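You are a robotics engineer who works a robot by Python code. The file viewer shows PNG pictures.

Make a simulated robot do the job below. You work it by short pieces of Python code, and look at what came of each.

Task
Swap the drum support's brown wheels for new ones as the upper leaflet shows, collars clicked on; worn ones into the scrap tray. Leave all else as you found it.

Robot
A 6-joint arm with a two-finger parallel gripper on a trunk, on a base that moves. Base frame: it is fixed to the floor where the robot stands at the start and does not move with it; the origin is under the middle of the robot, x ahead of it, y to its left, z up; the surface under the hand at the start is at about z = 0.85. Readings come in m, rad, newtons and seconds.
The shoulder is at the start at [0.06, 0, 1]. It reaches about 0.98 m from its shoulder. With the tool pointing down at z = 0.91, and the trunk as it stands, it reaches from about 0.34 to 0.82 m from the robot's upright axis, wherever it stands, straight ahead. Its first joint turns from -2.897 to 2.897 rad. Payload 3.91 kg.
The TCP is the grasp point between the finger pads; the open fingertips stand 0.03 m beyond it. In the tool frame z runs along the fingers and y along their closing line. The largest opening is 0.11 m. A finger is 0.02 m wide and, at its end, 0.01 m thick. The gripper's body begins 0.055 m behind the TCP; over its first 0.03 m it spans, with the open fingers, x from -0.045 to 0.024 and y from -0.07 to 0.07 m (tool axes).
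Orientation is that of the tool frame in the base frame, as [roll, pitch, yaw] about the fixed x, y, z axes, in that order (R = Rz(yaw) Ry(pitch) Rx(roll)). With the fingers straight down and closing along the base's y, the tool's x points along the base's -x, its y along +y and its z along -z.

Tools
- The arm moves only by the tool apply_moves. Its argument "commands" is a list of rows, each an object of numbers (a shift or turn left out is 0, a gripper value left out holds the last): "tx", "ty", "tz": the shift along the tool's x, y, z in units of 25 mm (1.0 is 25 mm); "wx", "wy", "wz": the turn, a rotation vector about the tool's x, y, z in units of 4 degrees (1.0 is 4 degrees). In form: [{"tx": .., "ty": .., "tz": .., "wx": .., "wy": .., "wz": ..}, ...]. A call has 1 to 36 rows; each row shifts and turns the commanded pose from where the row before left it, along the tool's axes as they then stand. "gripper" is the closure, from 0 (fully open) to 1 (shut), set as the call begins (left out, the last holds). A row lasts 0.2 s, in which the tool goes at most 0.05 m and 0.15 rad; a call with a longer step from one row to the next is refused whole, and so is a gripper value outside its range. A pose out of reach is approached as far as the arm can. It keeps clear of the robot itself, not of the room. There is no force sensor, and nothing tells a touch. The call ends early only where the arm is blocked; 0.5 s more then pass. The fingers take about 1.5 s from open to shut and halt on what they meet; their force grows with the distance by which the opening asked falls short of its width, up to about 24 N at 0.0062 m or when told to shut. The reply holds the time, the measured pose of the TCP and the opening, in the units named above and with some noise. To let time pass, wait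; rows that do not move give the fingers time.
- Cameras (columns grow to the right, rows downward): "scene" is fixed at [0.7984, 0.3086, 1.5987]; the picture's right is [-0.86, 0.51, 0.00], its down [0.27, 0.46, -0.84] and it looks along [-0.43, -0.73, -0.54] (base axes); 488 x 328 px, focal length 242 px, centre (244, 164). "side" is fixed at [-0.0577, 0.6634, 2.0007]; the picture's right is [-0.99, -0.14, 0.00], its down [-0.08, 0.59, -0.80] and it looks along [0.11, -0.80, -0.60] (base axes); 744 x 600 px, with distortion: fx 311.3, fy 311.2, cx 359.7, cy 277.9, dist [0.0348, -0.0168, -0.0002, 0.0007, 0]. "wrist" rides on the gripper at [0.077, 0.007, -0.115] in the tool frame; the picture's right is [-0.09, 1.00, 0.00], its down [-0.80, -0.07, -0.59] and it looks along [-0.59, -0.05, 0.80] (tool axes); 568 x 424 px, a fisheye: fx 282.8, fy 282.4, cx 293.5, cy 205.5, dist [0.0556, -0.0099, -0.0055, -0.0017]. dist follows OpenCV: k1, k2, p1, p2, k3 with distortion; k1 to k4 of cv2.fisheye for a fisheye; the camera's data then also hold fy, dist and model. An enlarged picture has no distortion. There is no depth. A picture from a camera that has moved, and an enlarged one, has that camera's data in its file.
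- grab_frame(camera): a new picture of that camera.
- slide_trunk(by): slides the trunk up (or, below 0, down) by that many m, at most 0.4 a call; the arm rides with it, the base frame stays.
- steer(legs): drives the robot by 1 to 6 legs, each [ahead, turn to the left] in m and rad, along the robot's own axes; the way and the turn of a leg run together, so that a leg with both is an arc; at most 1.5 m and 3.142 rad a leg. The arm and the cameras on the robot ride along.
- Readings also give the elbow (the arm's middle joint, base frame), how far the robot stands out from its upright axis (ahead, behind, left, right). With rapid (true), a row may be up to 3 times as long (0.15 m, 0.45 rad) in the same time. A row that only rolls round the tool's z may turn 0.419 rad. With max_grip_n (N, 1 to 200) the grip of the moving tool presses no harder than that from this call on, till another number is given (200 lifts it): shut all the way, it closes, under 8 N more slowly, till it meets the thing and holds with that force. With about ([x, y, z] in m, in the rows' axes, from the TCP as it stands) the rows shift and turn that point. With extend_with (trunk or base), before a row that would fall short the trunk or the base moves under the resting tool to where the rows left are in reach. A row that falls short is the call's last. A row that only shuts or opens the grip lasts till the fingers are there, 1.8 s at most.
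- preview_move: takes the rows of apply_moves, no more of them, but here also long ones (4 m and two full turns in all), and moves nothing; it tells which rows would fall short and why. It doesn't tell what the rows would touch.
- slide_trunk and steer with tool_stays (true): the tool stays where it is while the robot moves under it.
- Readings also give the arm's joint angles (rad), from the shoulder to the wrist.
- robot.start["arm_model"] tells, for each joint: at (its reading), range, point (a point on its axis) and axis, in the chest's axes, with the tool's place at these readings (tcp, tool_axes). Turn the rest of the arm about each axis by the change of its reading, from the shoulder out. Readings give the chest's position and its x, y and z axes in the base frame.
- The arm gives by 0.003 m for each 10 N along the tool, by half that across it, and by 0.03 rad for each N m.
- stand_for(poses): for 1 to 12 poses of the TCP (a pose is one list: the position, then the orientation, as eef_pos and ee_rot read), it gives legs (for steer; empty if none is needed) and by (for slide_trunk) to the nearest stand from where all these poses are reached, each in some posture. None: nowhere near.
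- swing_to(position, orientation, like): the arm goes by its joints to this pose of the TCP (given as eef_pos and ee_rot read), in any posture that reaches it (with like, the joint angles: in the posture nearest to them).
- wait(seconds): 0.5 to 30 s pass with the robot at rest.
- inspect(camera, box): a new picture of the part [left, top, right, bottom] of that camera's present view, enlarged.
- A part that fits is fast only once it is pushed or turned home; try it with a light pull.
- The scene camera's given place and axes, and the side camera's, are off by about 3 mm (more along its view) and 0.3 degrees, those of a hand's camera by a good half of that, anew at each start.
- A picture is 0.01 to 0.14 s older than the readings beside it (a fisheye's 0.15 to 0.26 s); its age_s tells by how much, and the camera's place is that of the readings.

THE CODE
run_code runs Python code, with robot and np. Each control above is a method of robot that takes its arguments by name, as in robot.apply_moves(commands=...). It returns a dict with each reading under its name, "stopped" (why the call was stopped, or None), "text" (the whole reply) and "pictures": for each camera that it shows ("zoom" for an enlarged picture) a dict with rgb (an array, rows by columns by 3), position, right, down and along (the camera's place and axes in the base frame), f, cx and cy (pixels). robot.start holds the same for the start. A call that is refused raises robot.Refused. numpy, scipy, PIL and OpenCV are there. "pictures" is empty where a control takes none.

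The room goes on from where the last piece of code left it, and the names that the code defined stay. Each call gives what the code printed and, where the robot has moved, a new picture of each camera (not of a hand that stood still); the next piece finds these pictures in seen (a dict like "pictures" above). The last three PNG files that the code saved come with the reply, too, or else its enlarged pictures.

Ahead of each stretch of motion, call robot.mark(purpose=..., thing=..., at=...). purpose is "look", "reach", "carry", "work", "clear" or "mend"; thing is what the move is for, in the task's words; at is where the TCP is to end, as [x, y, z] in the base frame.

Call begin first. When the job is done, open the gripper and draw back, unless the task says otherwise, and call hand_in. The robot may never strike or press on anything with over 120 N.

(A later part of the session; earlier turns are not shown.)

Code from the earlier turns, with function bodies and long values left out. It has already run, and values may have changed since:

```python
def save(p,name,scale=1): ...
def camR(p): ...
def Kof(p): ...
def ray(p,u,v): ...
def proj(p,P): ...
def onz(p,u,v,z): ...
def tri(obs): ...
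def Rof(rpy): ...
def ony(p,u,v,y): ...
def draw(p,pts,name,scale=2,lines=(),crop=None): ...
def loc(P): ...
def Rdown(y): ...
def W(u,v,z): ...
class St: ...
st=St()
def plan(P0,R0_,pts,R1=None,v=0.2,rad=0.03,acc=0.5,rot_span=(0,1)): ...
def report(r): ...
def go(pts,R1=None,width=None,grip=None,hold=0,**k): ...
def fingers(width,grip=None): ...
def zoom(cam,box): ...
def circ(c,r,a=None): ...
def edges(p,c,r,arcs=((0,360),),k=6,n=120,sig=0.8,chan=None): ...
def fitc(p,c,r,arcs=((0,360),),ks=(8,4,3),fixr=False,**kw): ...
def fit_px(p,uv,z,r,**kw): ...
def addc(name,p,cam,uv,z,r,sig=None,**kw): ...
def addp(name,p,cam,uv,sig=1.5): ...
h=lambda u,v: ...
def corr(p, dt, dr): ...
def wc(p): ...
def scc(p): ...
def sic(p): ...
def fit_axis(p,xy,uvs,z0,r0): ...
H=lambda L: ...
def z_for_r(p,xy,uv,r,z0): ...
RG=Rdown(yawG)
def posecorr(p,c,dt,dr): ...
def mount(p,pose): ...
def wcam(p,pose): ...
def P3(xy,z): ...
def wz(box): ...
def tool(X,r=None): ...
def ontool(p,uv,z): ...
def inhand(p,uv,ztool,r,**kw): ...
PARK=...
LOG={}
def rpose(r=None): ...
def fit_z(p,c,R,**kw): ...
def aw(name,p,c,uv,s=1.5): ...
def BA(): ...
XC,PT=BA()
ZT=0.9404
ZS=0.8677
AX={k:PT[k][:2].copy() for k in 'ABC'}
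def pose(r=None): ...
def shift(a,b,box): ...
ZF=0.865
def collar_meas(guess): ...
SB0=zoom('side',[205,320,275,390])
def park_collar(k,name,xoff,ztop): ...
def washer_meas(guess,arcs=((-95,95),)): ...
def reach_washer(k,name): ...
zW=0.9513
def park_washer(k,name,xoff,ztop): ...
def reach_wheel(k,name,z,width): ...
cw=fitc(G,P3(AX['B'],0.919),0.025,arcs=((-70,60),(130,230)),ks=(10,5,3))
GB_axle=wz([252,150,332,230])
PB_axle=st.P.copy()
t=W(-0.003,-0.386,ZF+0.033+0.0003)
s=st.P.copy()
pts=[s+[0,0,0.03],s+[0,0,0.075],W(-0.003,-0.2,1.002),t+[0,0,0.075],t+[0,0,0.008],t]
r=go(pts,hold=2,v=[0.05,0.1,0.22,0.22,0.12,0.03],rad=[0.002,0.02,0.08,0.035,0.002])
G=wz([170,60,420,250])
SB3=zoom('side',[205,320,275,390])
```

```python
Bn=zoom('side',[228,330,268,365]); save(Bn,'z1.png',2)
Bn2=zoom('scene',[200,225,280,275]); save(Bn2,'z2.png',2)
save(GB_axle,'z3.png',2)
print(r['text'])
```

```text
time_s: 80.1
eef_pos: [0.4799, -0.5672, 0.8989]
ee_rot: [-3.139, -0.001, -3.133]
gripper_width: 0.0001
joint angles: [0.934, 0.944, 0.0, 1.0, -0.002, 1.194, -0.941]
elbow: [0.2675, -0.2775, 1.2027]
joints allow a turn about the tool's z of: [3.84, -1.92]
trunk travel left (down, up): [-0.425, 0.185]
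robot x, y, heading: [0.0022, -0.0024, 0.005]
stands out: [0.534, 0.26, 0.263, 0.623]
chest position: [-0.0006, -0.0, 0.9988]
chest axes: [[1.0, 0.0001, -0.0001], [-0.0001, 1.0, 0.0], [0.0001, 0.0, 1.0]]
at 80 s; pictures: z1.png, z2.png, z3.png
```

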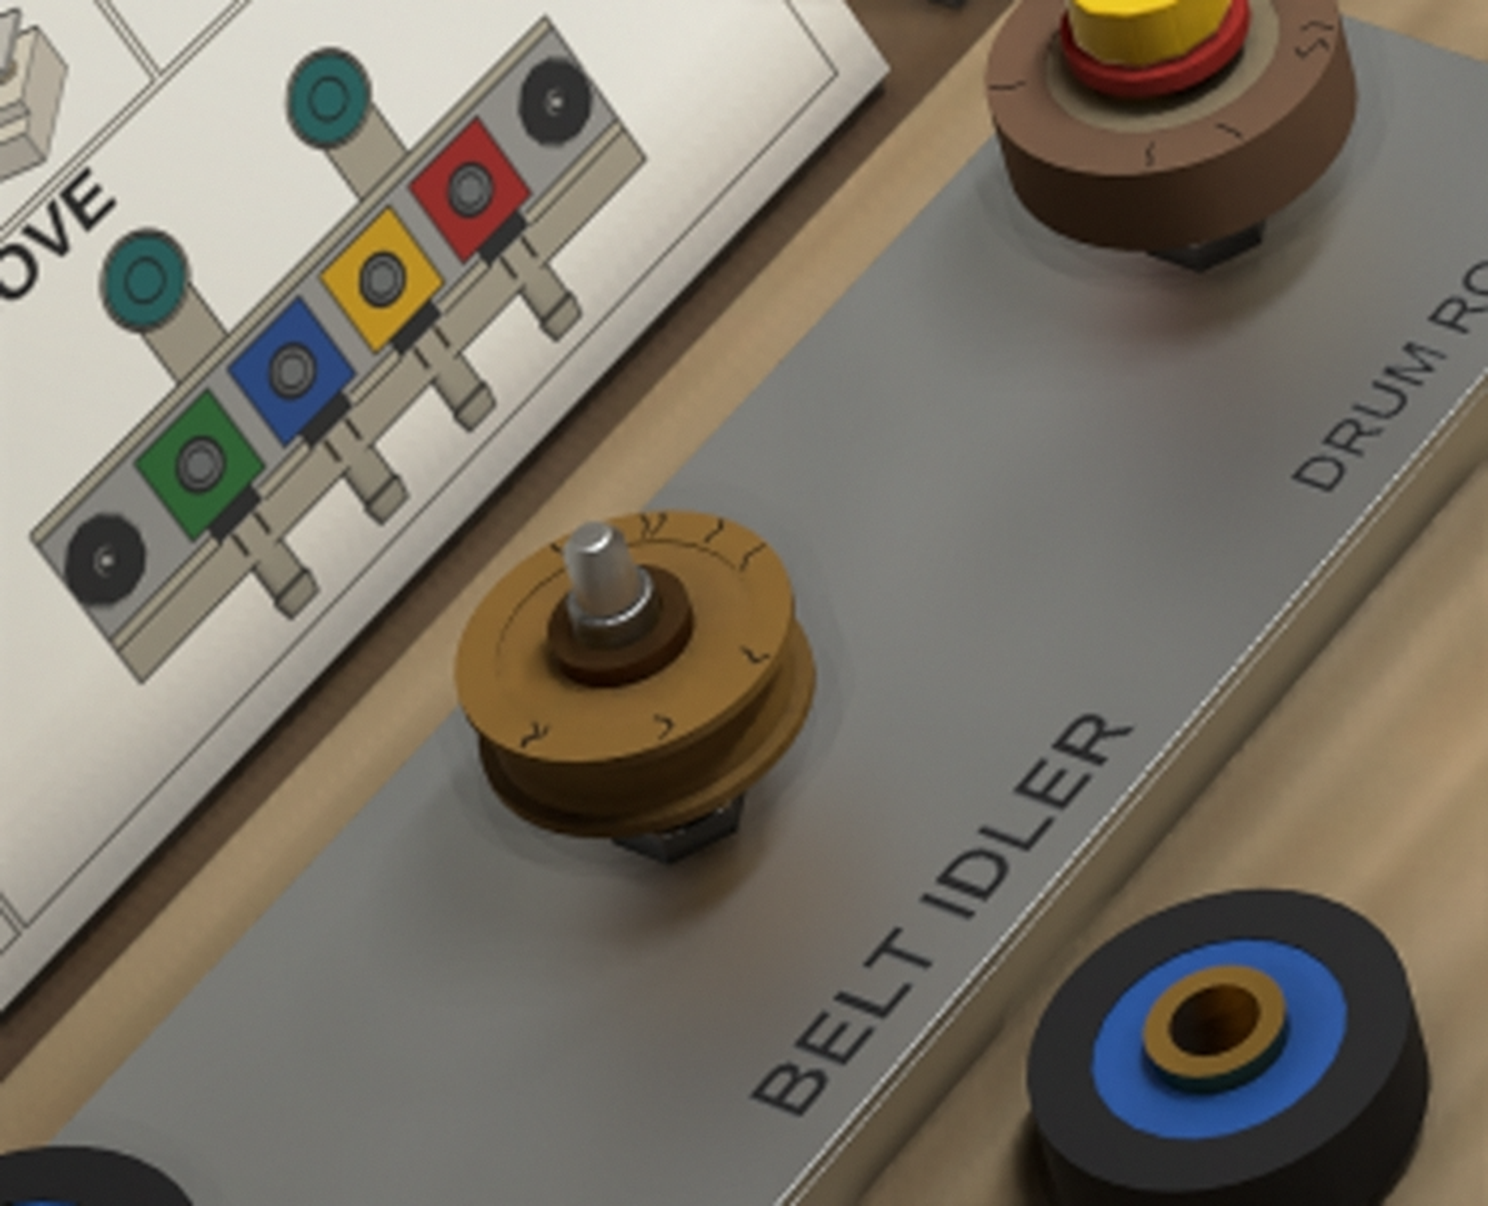

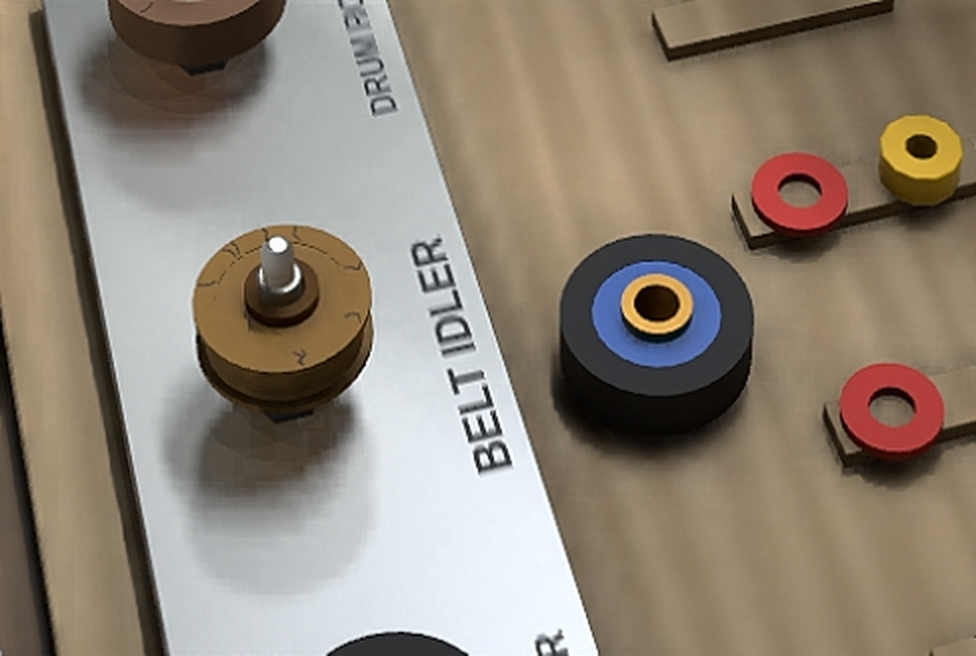

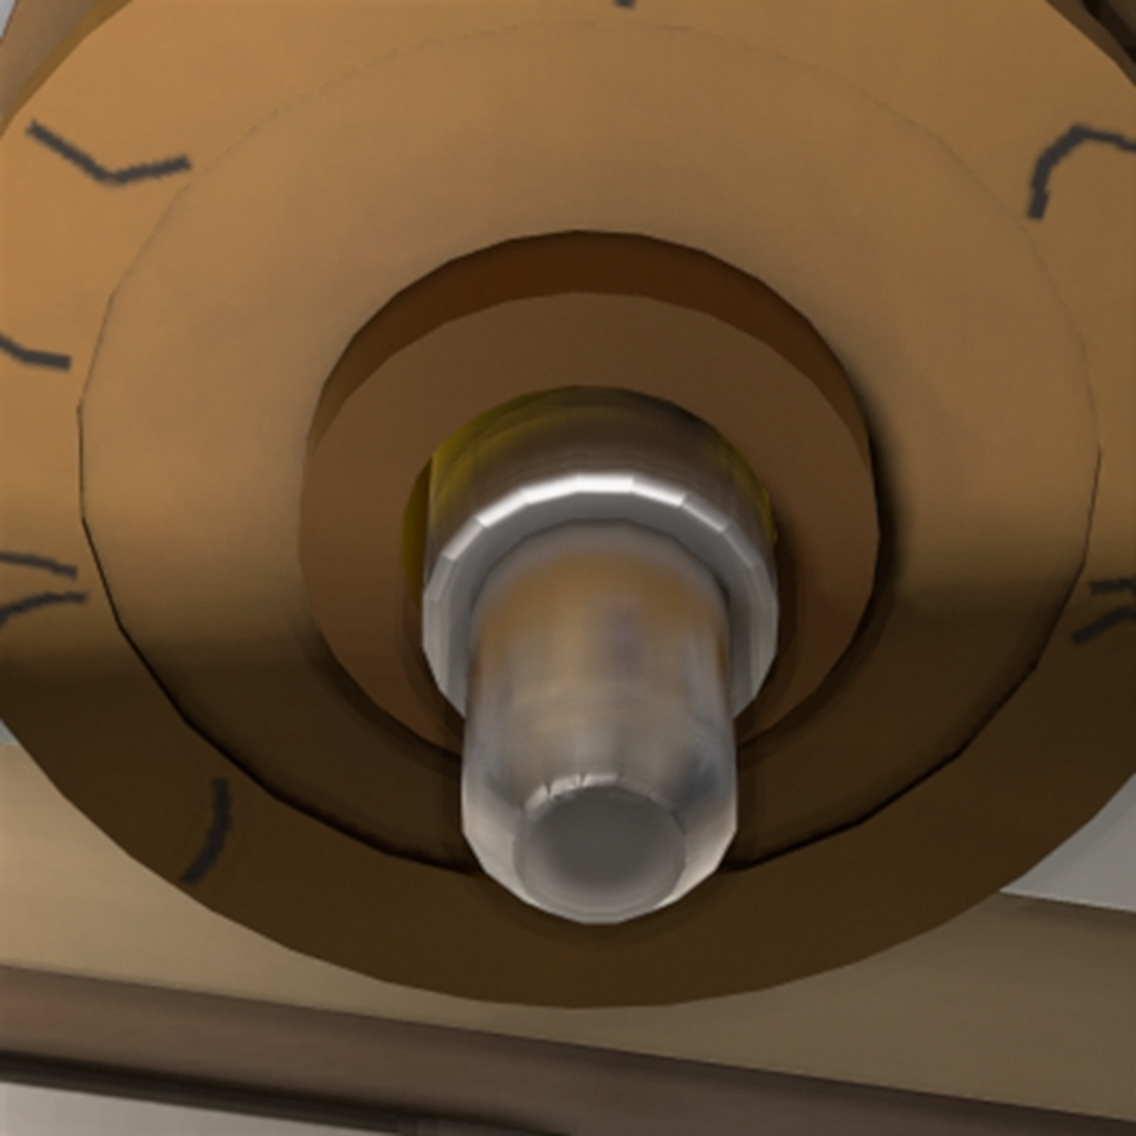

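```python
for nm,a_,b_,z in(('shoulder',(423,620),(778,612),0.9272),('neck',(463,815),(737,812),0.9372),('hub',(299,535),(879,535),0.923)):
    pa=onz(GB_axle,*h(*a_),z);pb=onz(GB_axle,*h(*b_),z); print(nm,(pa+pb)/2,np.linalg.norm(pa-pb)*1e3)
print(fit_px(GB_axle,h(598,848),ZT+0.0005,0.0026,ks=(3,2)),PB_axle)
t=np.array([0.5796,-0.1922,0.9295]); s=st.P.copy()
robot.mark(purpose='mend',thing='worn idler wheel',at=t.tolist())
r=go([s+[0,0,0.08],W(0,-0.2,0.995),P3(t,0.995),t+[0,0,0.012],t],width=0.064,v=[0.12,0.22,0.22,0.1,0.04],rad=[0.035,0.06,0.02,0.002],hold=3) if False else None
print('fingers open sideways in the tray to',loc(st.P+[0,0.048,0]),loc(st.P-[0,0.048,0]),'wheel at',loc(W(-0.04,-0.449,0)))
```

```text
shoulder [ 0.5797 -0.1921  0.9272] 12.627521234925528
neck [ 0.581  -0.1922  0.9372] 9.23904860280985
hub [ 0.579  -0.1924  0.923 ] 21.05748629818383
(array([ 0.5795, -0.1921,  0.9409]), np.float64(0.0025258758591830944), 0.4, 81) [ 0.5792 -0.1929  0.93  ]
fingers open sideways in the tray to [-0.0151 -0.3396  0.8983] [ 0.0091 -0.4324  0.8983] wheel at [-0.04  -0.449  0.   ]
at 80 s; pictures: none, as the robot has not moved
```

```python
r=go([s+[0,0,0.08],W(0,-0.2,0.995),P3(t,0.995),t+[0,0,0.012],t],width=0.064,v=[0.12,0.22,0.22,0.1,0.04],rad=[0.035,0.06,0.02,0.002],hold=3)
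def axle_meas(guess,name='z2.png'):
    p=wz([252,150,332,230]); c=fitc(p,P3(guess,ZT+0.0005),0.00253,ks=(10,5,3,2)); 
    print('axle tip',c[0],round(c[1]*1e3,2),round(c[2],2),'tool',np.round(tool(c[0])*1e3,2)); draw(p,[],name,2,[circ(*c[:2])]); return p,c
p,c=axle_meas(t)
G=wz([215,95,375,255]); cw=fitc(G,P3(t,0.919),0.025,arcs=((-70,60),(130,230)),ks=(10,5,3)); print(cw,tool(cw[0])*1e3); draw(G,[],'z1.png',2,[circ(*cw[:2])])
```

```text
t 84.2 pos [ 0.581  -0.1925  0.9296] err mm [ 1.4 -0.3  0.1] rot err mrad [-2.6  1.  -0.4] w 0.0638 stopped None chest z 0.9987
axle tip [ 0.5794 -0.1927  0.9409] 2.82 0.24 tool [  0.16  -0.49 -11.4 ]
(array([ 0.5789, -0.1923,  0.919 ]), np.float64(0.024894914817225604), 0.14249220459085699, 76) [ 0.7347 -0.1113 10.5   ]
at 84 s; pictures: scene, wrist, side, z2.png, z1.png
```

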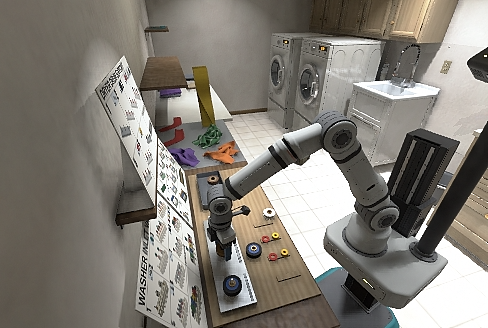

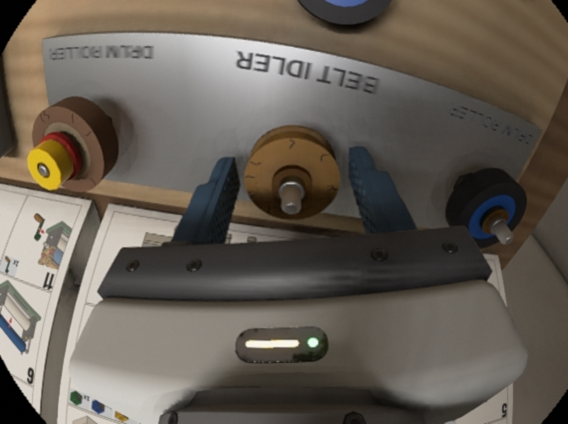

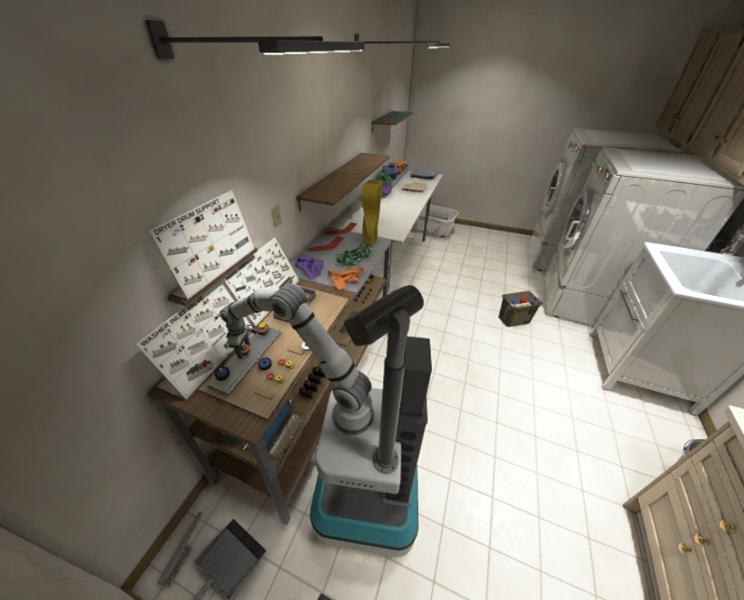

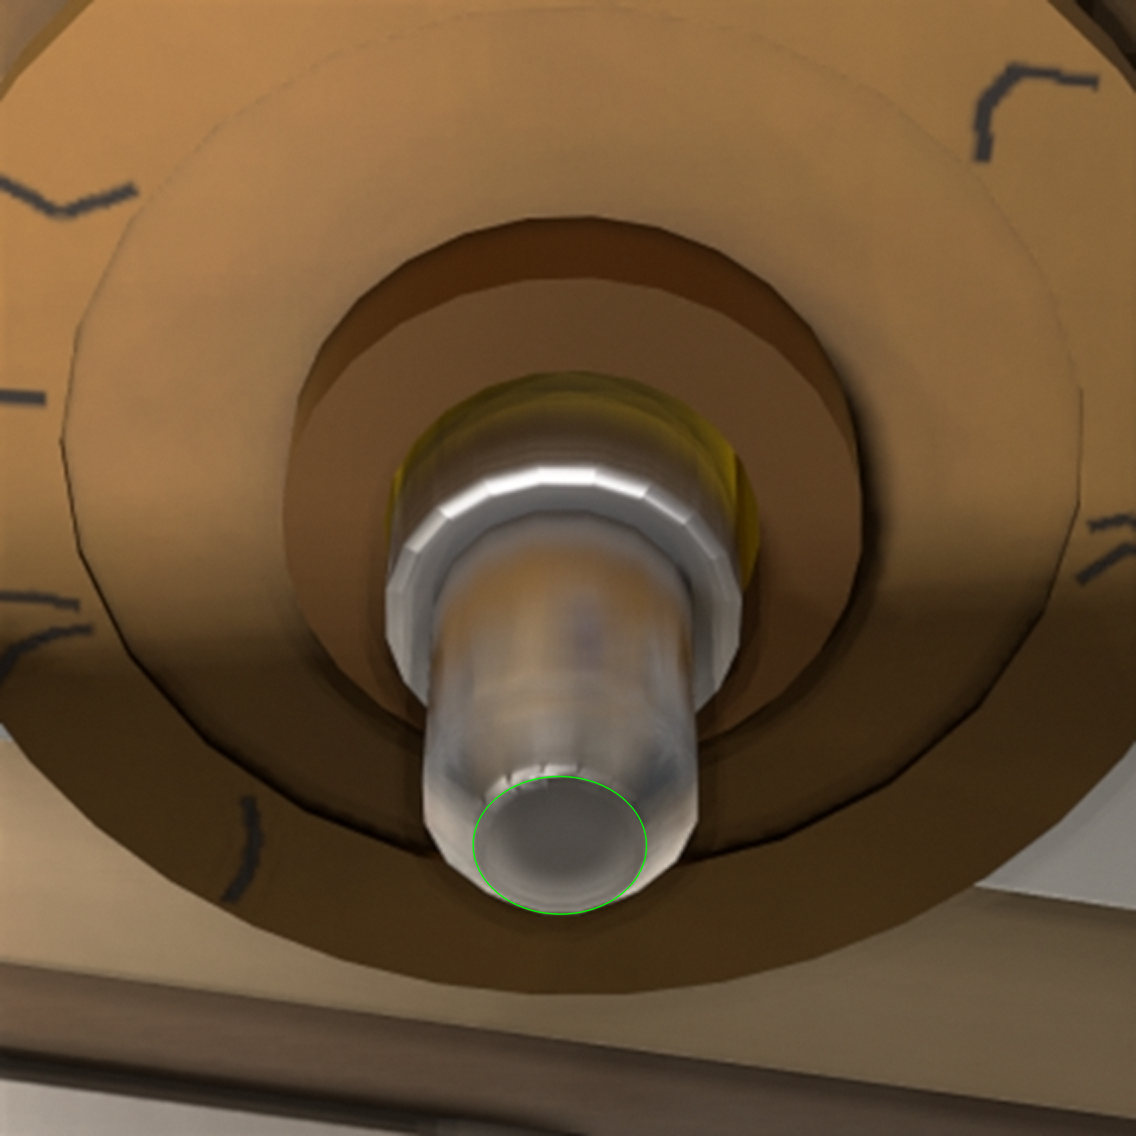

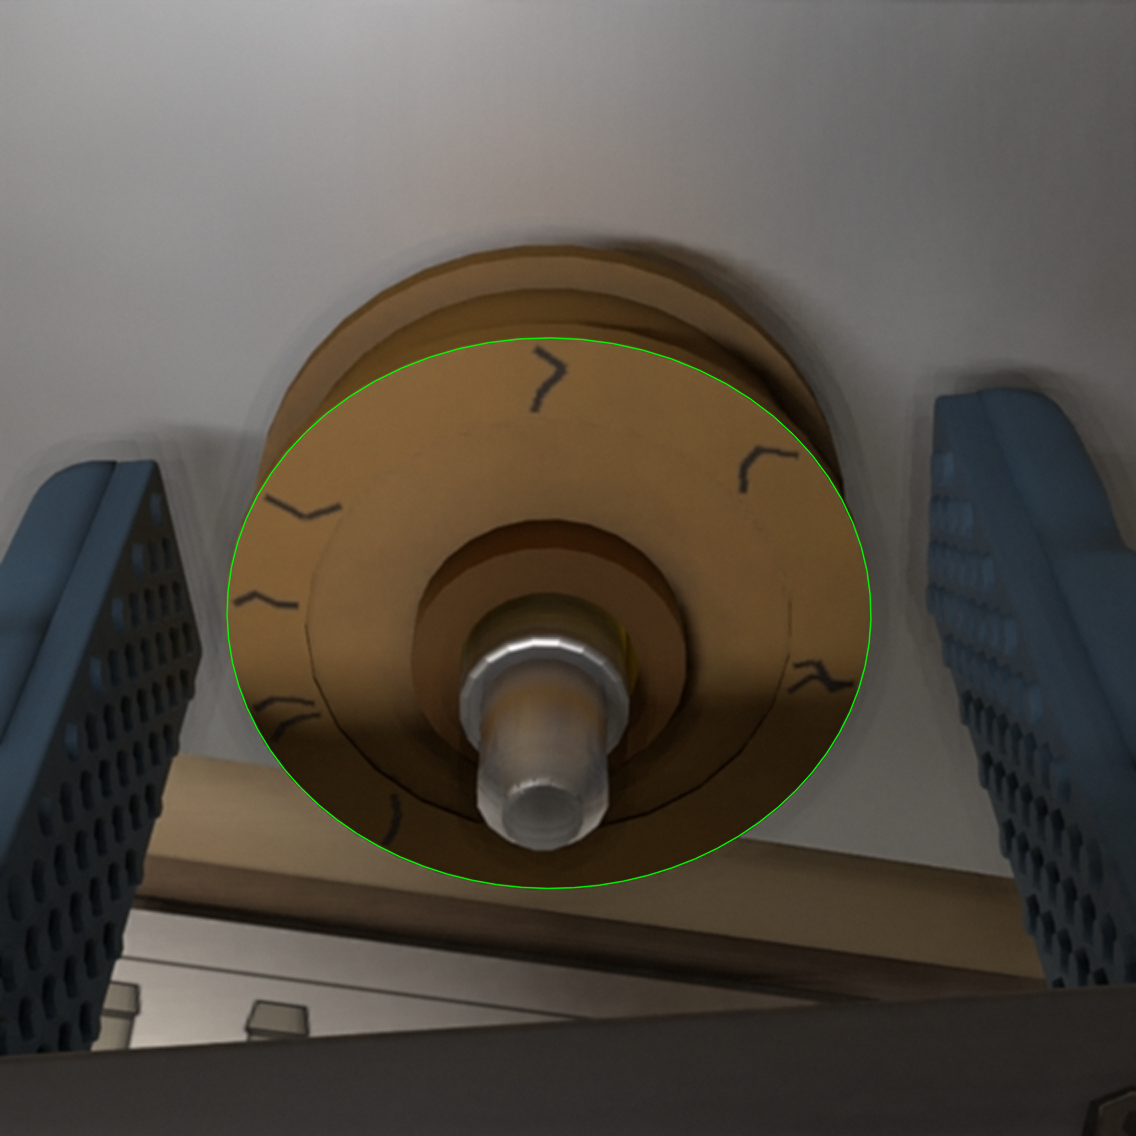

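```python
r=go([st.P+[-0.0002,-0.0004,0]],width=0.0,v=0.02,hold=4)
def idler_meas(ztool,name='z1.png'):
    G=wz([215,95,375,255]); cw=fitc(G,st.P-[0.0007,0,ztool],0.025,arcs=((-70,40),(130,230)),ks=(10,5,3)); print('idler',cw,tool(cw[0])*1e3); draw(G,[],name,2,[circ(*cw[:2])]); return G,cw
G,cw=idler_meas(0.0114,'z1.png')
robot.mark(purpose='carry',thing='worn idler wheel',at=W(-0.003,-0.386,0.8983).tolist())
r=go([st.P+[0,0,0.010]],v=0.02,hold=3)
G,cw=idler_meas(0.0114,'z2.png'); save(zoom('side',[228,330,268,365]),'z3.png')
```

```text
t 85.8 pos [ 0.5813 -0.1925  0.9295] err mm [1.9 0.1 0. ] rot err mrad [-2.6  1.  -0.4] w 0.0483 stopped None chest z 0.9987
idler (array([ 0.5791, -0.1927,  0.9181]), np.float64(0.025088713814561764), 0.1812050712522765, 67) [ 0.3292 -0.0819 11.4   ]
t 87.1 pos [ 0.5822 -0.1927  0.9386] err mm [ 2.8 -0.1 -0.9] rot err mrad [-2.6  1.  -0.4] w 0.0483 stopped None chest z 0.9987
idler (array([ 0.5791, -0.1927,  0.9281]), np.float64(0.02508081508825052), 0.16228993823744314, 65) [ 0.3403 -0.0873 11.4   ]
at 87 s; pictures: scene, wrist, side, z1.png, z2.png, z3.png
```

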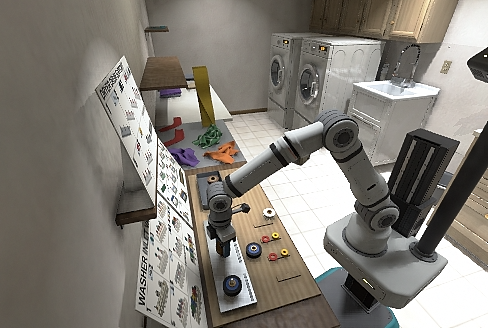

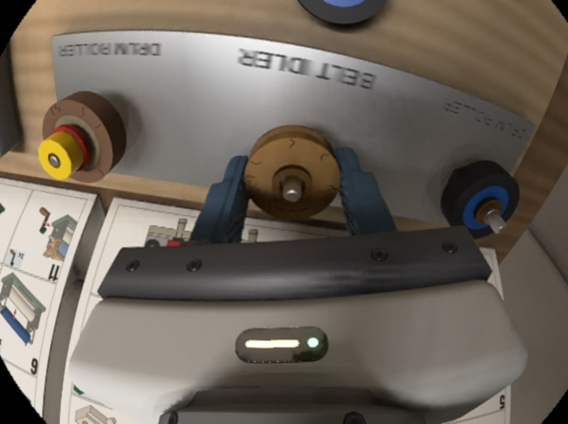

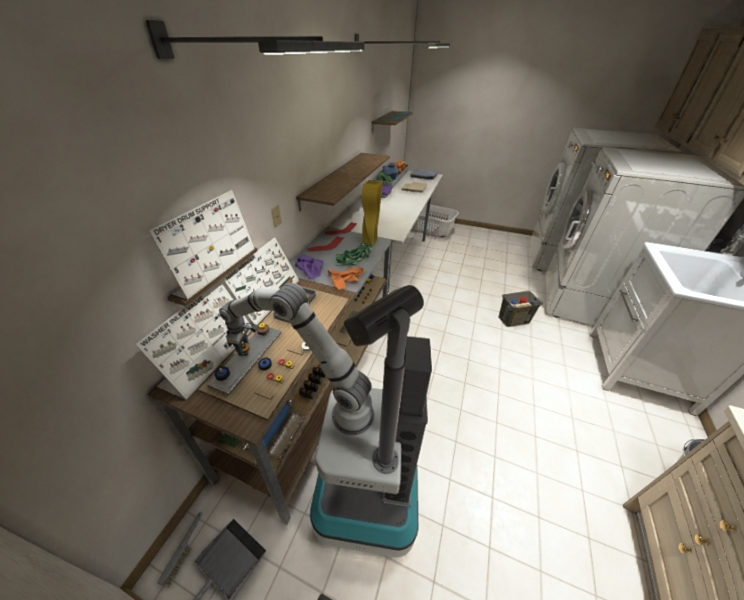

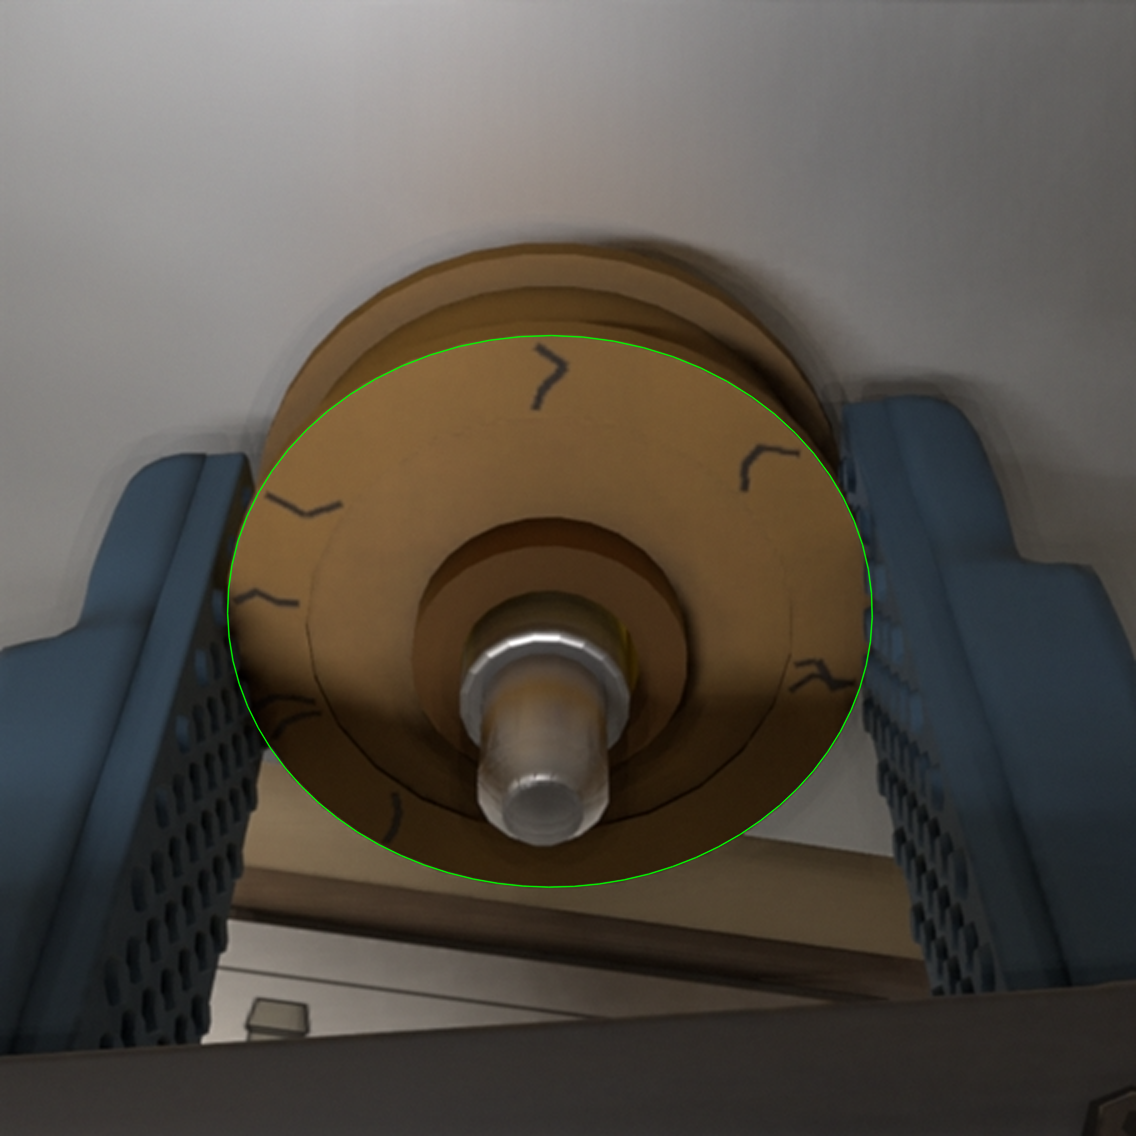

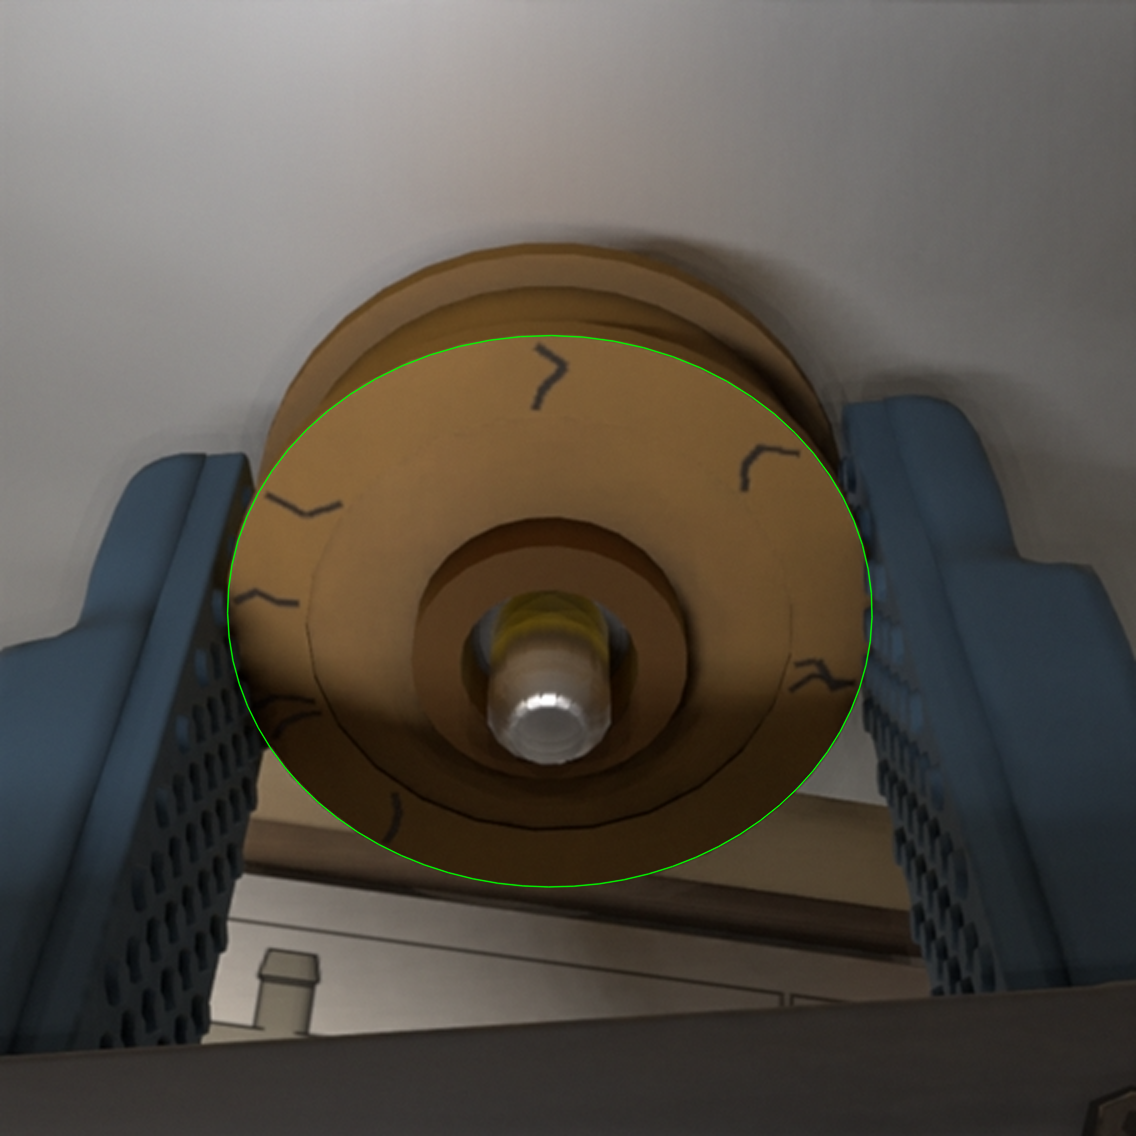

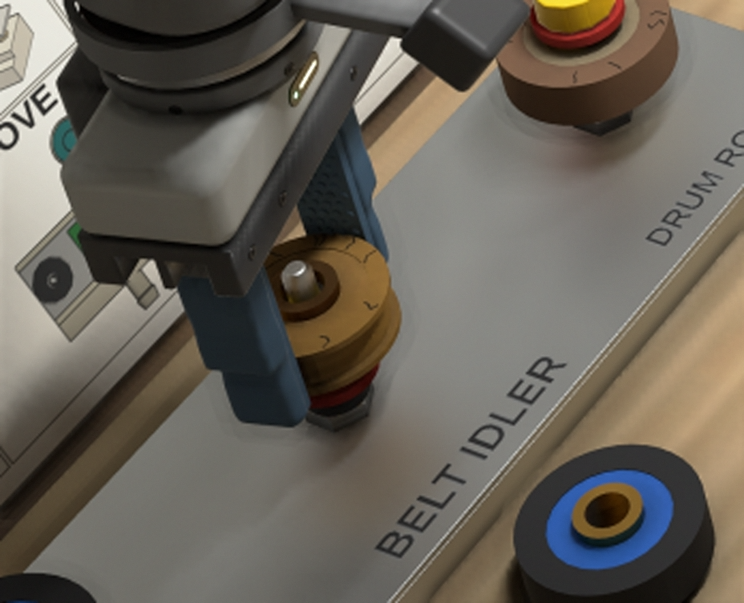

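```python
r=go([st.P+[0,0,0.046]],v=0.03)
G,cw=idler_meas(0.0114,'z1.png')
if r['gripper_width']>0.046 and abs(cw[1]-0.02508)<0.0003:
    t=W(-0.003,-0.386,ZF+0.0334+0.0003); s=st.P.copy()
    r=go([W(-0.002,-0.05,1.003),W(-0.003,-0.2,1.003),t+[0,0,0.075],t+[0,0,0.008],t],hold=2,v=[0.2,0.22,0.22,0.12,0.03],rad=[0.03,0.08,0.035,0.002])
    G=wz([170,60,420,250]); save(G,'z1.png',2)
SB3=zoom('side',[205,320,275,390]); save(SB3,'z3.png'); print(shift(SB0,SB3,(250,460,400,600)),shift(SB0,SB3,(440,260,560,400)))
```

```text
t 89.1 pos [ 0.5808 -0.1931  0.9854] err mm [ 1.4 -0.5 -0.1] rot err mrad [-2.6  1.  -0.4] w 0.0483 stopped None chest z 0.9987
idler (array([ 0.5791, -0.1927,  0.9741]), np.float64(0.02508681296056446), 0.16918606589474627, 66) [ 0.3372 -0.0876 11.4   ]
t 92.5 pos [ 0.4786 -0.5656  0.8995] err mm [0.9 0.1 0.8] rot err mrad [-2.6  1.  -0.4] w 0.0483 stopped None chest z 0.9988
(array([ 0.12, -0.14], dtype=float32), 0.983) (array([-0.33,  0.14], dtype=float32), 0.931)
at 93 s; pictures: scene, wrist, side, z1.png, z3.png
```

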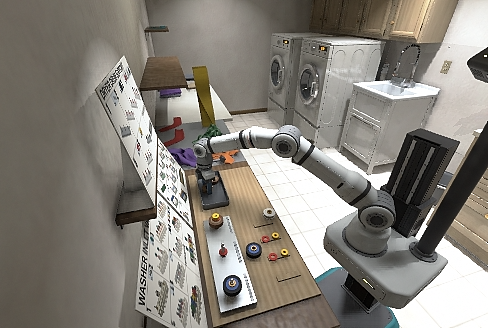

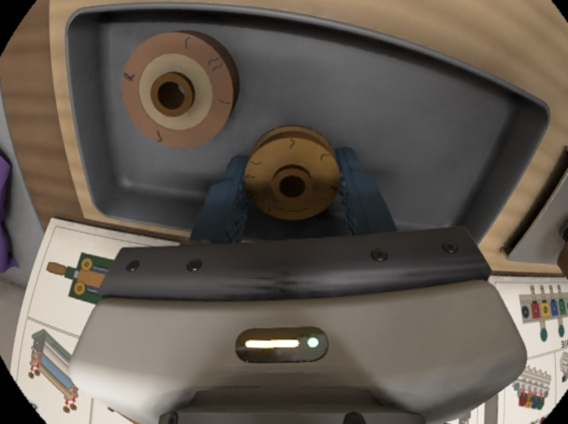

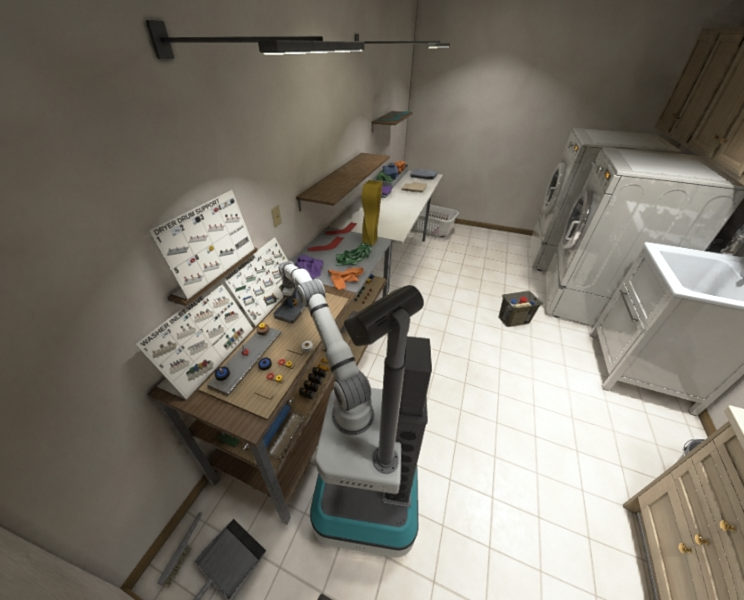

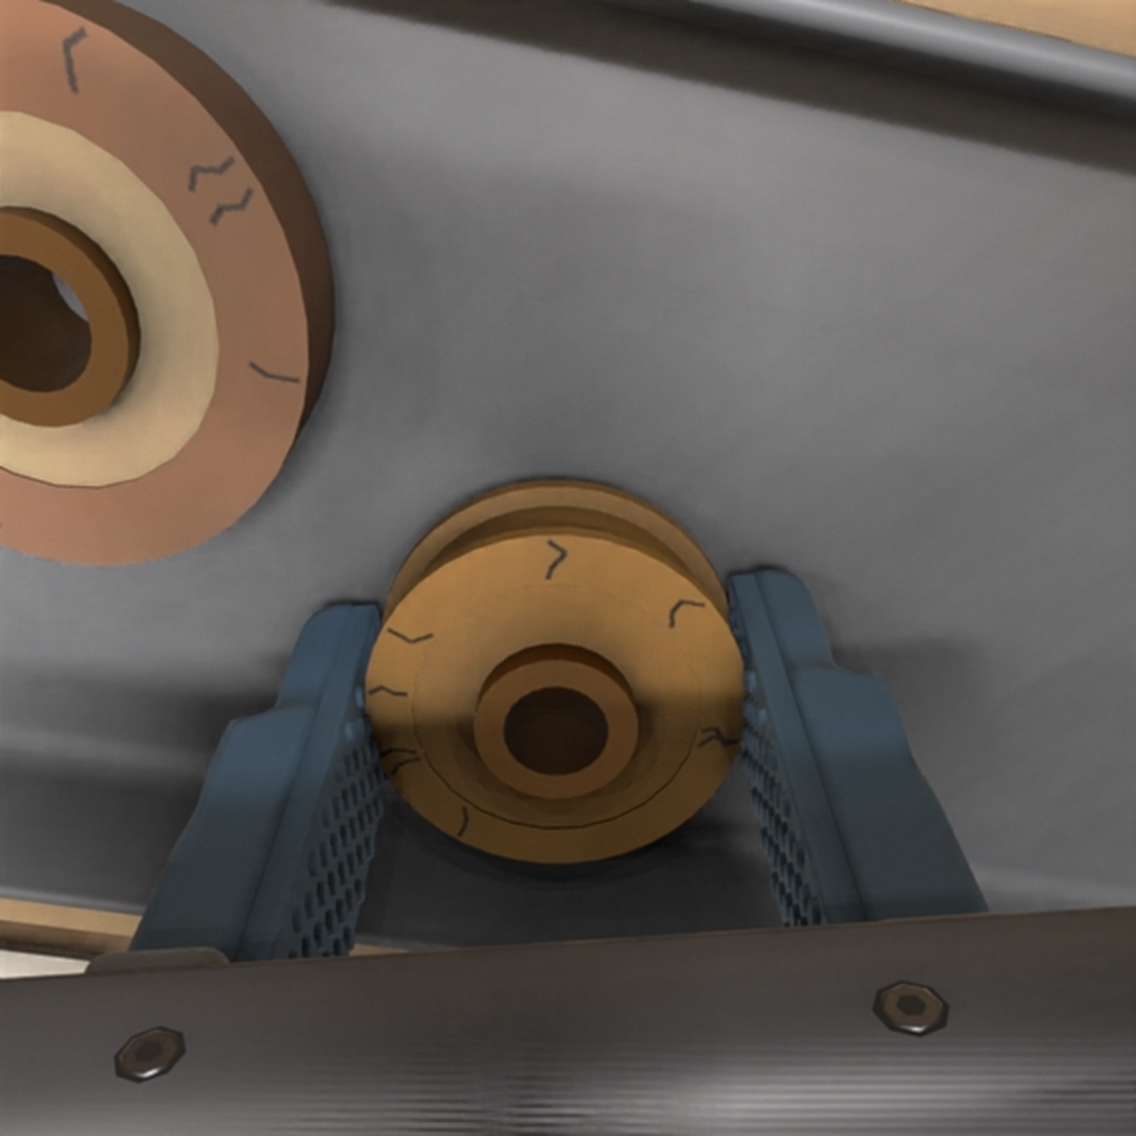

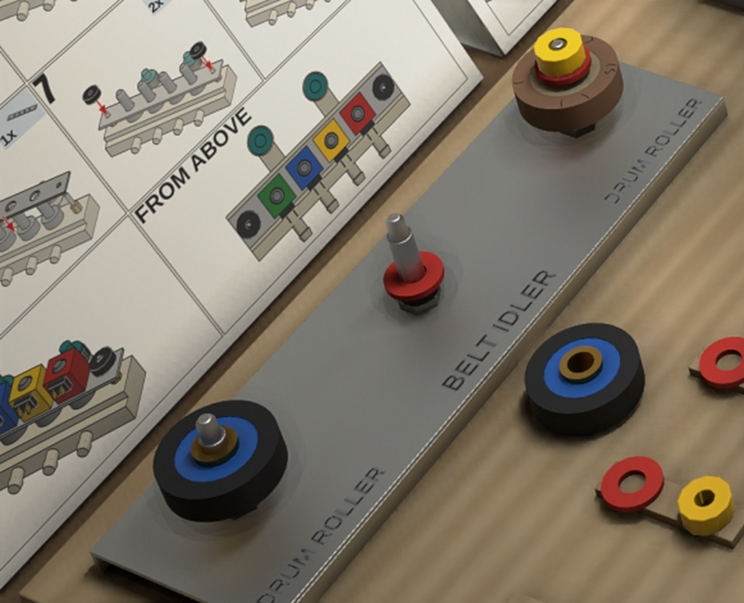

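```python
robot.mark(purpose='clear',thing='worn idler wheel',at=(st.P+[0,0,0.06]).tolist())
r=fingers(0.064)
RI=Rdown(np.radians(25))
t=P3(PT['NI'],0.8948); s=st.P.copy()
robot.mark(purpose='reach',thing='new idler wheel',at=t.tolist())
r=go([s+[0,0,0.07],t+[0,0,0.065],t+[0,0,0.012],t],RI,v=[0.12,0.22,0.1,0.04],rad=[0.03,0.03,0.002],rot_span=(0.12,0.85),hold=3)
G=wz([215,95,375,255]); GA=wz([248,135,338,225])
ch=fitc(GA,P3(PT['NI'],0.8872),0.0105,ks=(16,6,3),chan=(-0.3,0,1)); print(ch,tool(ch[0])*1e3)
cw=fitc(G,P3(ch[0],0.8832),0.025,arcs=((-70,70),(150,260)),ks=(10,5,3)); print(cw,tool(cw[0])*1e3)
draw(G,[],'z1.png',2,[circ(*cw[:2]),circ(*ch[:2])]); save(zoom('scene',[245,190,295,235]),'z2.png',2)
```

```text
t 93.5 pos [ 0.4788 -0.5657  0.8993] err mm [1.1 0.  0.6] rot err mrad [-2.6  1.  -0.4] w 0.0646 stopped None chest z 0.9988
t 97.2 pos [ 0.3217 -0.2816  0.8957] err mm [ 1.9 -1.8  0.9] rot err mrad [-0.1 -1.2 -6.7] w 0.0646 stopped None chest z 0.9987
(array([ 0.3182, -0.2797,  0.8872]), np.float64(0.010364123333656524), 0.20215559917862985, 120) [1.4241 0.8    7.6   ]
(array([ 0.3182, -0.2797,  0.8832]), np.float64(0.024780599884435574), 0.10858958857057197, 81) [ 1.4287  0.7879 11.6   ]
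at 97 s; pictures: scene, wrist, side, z1.png, z2.png
```

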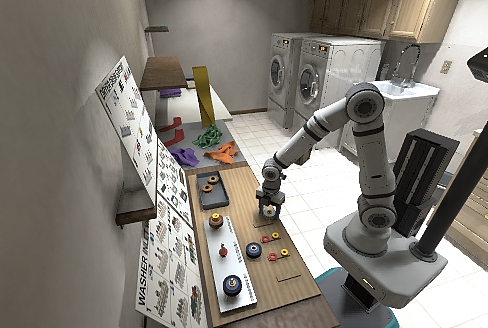

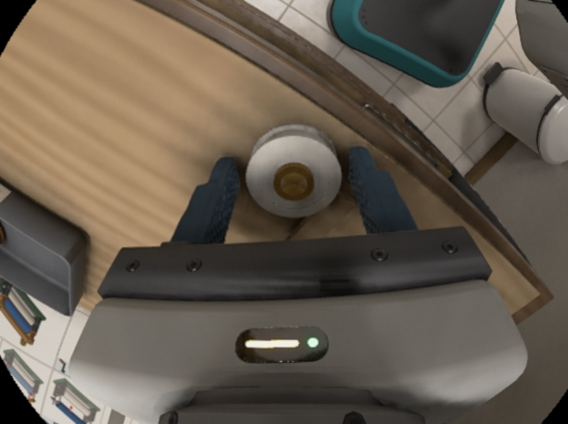

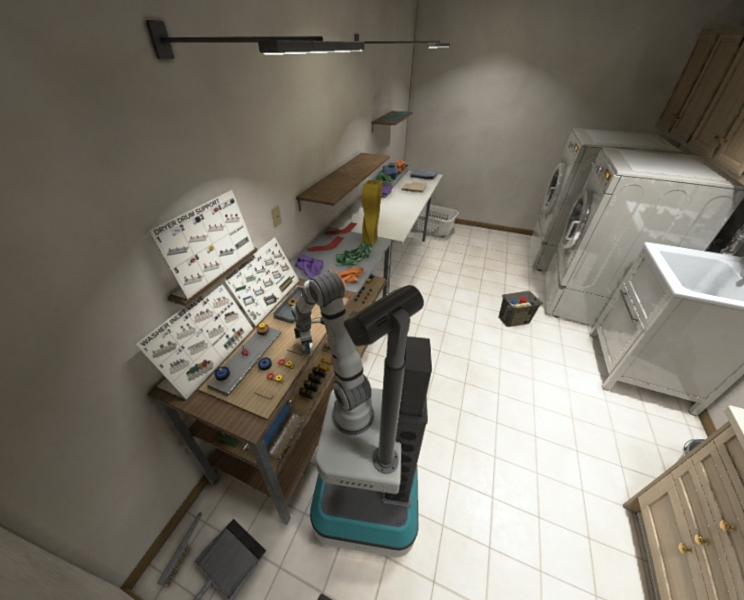

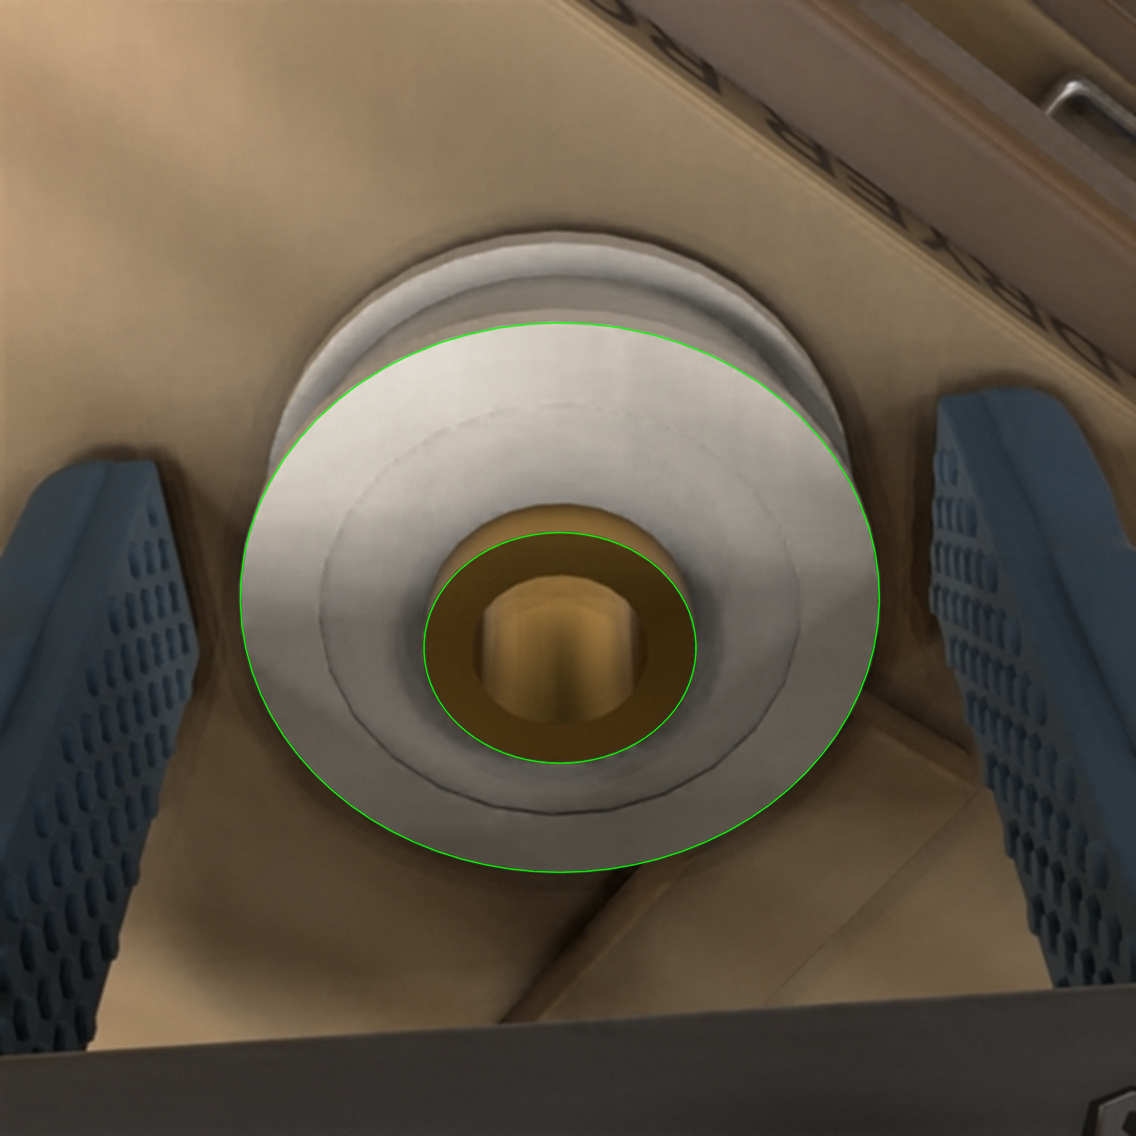

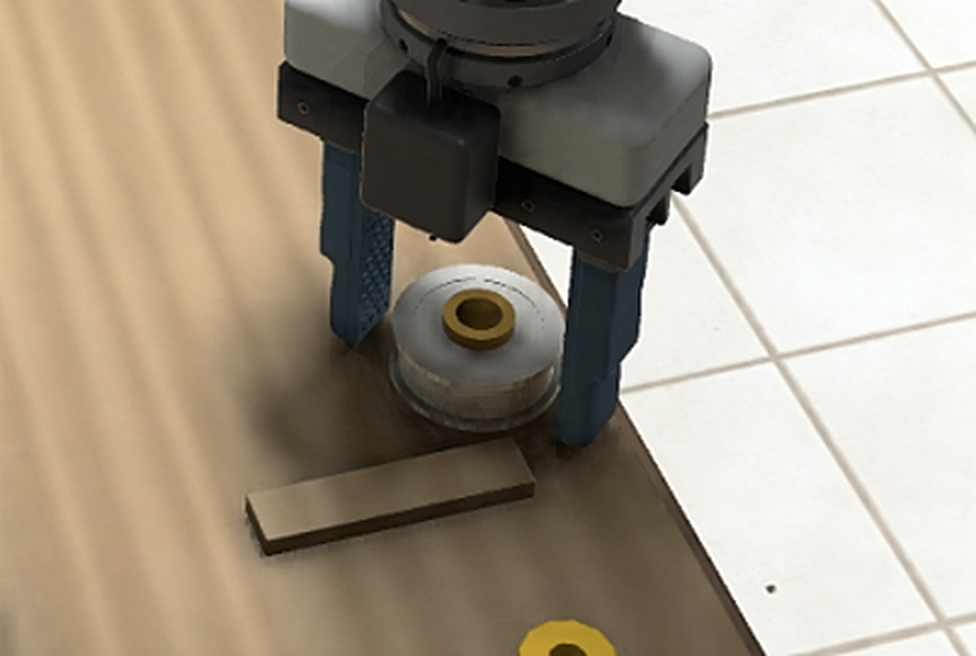

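```python
r=go([st.P+st.R@np.array([0.0005,0.0007,0.0012])],width=0.058,v=0.02)
r=fingers(0.0); assert 0.046<r['gripper_width']<0.052
def wheel_inhand(R,zt,chan):
    G=wz([215,95,375,255]); GA=wz([248,135,338,225])
    ch=fitc(GA,st.P-[0,0,zt-0.004],0.0105,ks=(20,8,3),chan=chan)
    cw=fitc(G,P3(ch[0],st.P[2]-zt),R,arcs=((-70,40),(130,230)),ks=(10,5,3)); o=np.array(G['position'])
    X=o+(cw[0]-o)*R/cw[1]; print('hub',np.round(tool(ch[0])*1e3,2),round(ch[1]*1e3,3),'rim',np.round(tool(cw[0])*1e3,2),round(cw[1]*1e3,3),'scaled',np.round(tool(X)*1e3,2))
    draw(G,[],'z1.png',2,[circ(*cw[:2]),circ(*ch[:2])]); return tool(X)
AX['B']=np.array([0.5794,-0.1926])
zh=ZT+0.034+0.007
t=P3(AX['B'],zh); s=st.P.copy()
robot.mark(purpose='carry',thing='new idler wheel',at=P3(t,0.931).tolist())
r=go([s+[0,0,0.01],s+[0,0,0.07],P3(t[:2]*0.8+0.2*s[:2],zh+0.014),P3(t,zh+0.012),t],RG,v=[0.06,0.15,0.2,0.12,0.05],rad=[0.002,0.04,0.02,0.01],rot_span=(0.1,0.8),hold=3)
IH=wheel_inhand(0.02508,0.012,(-0.3,0,1))
VA=wz([420,120,510,210]); VC=wz([55,85,145,175]); VL=wz([250,75,340,140])
print('C',fitc(VC,P3(AX['C'],ZT),0.01275,ks=(25,12,6,5)),AX['C']); save(VL,'z2.png',2); save(zoom('side',[225,325,270,365]),'z3.png')
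```

```text
t 97.9 pos [ 0.3186 -0.2796  0.8954] err mm [-0.4 -0.2  1.8] rot err mrad [ 0.1  1.2 -0.7] w 0.0583 stopped None chest z 0.9987
t 98.9 pos [ 0.3187 -0.2798  0.8953] err mm [-0.3 -0.4  1.7] rot err mrad [ 0.1  1.2 -0.7] w 0.049 stopped None chest z 0.9988
t 102.0 pos [ 0.5815 -0.1935  0.9818] err mm [ 2.1 -0.9  0.4] rot err mrad [-2.6  1.  -1.4] w 0.049 stopped None chest z 0.9987
hub [-0.53 -0.    8.  ] 10.567 rim [-0.39 -0.06 12.  ] 25.079 scaled [-0.39 -0.06 12.  ]
C (array([ 0.5431, -0.3211,  0.9404]), np.float64(0.012634215756075923), 0.4813545115877537, 119) [ 0.5449 -0.3234]
at 102 s; pictures: scene, wrist, side, z1.png, z2.png, z3.png
```

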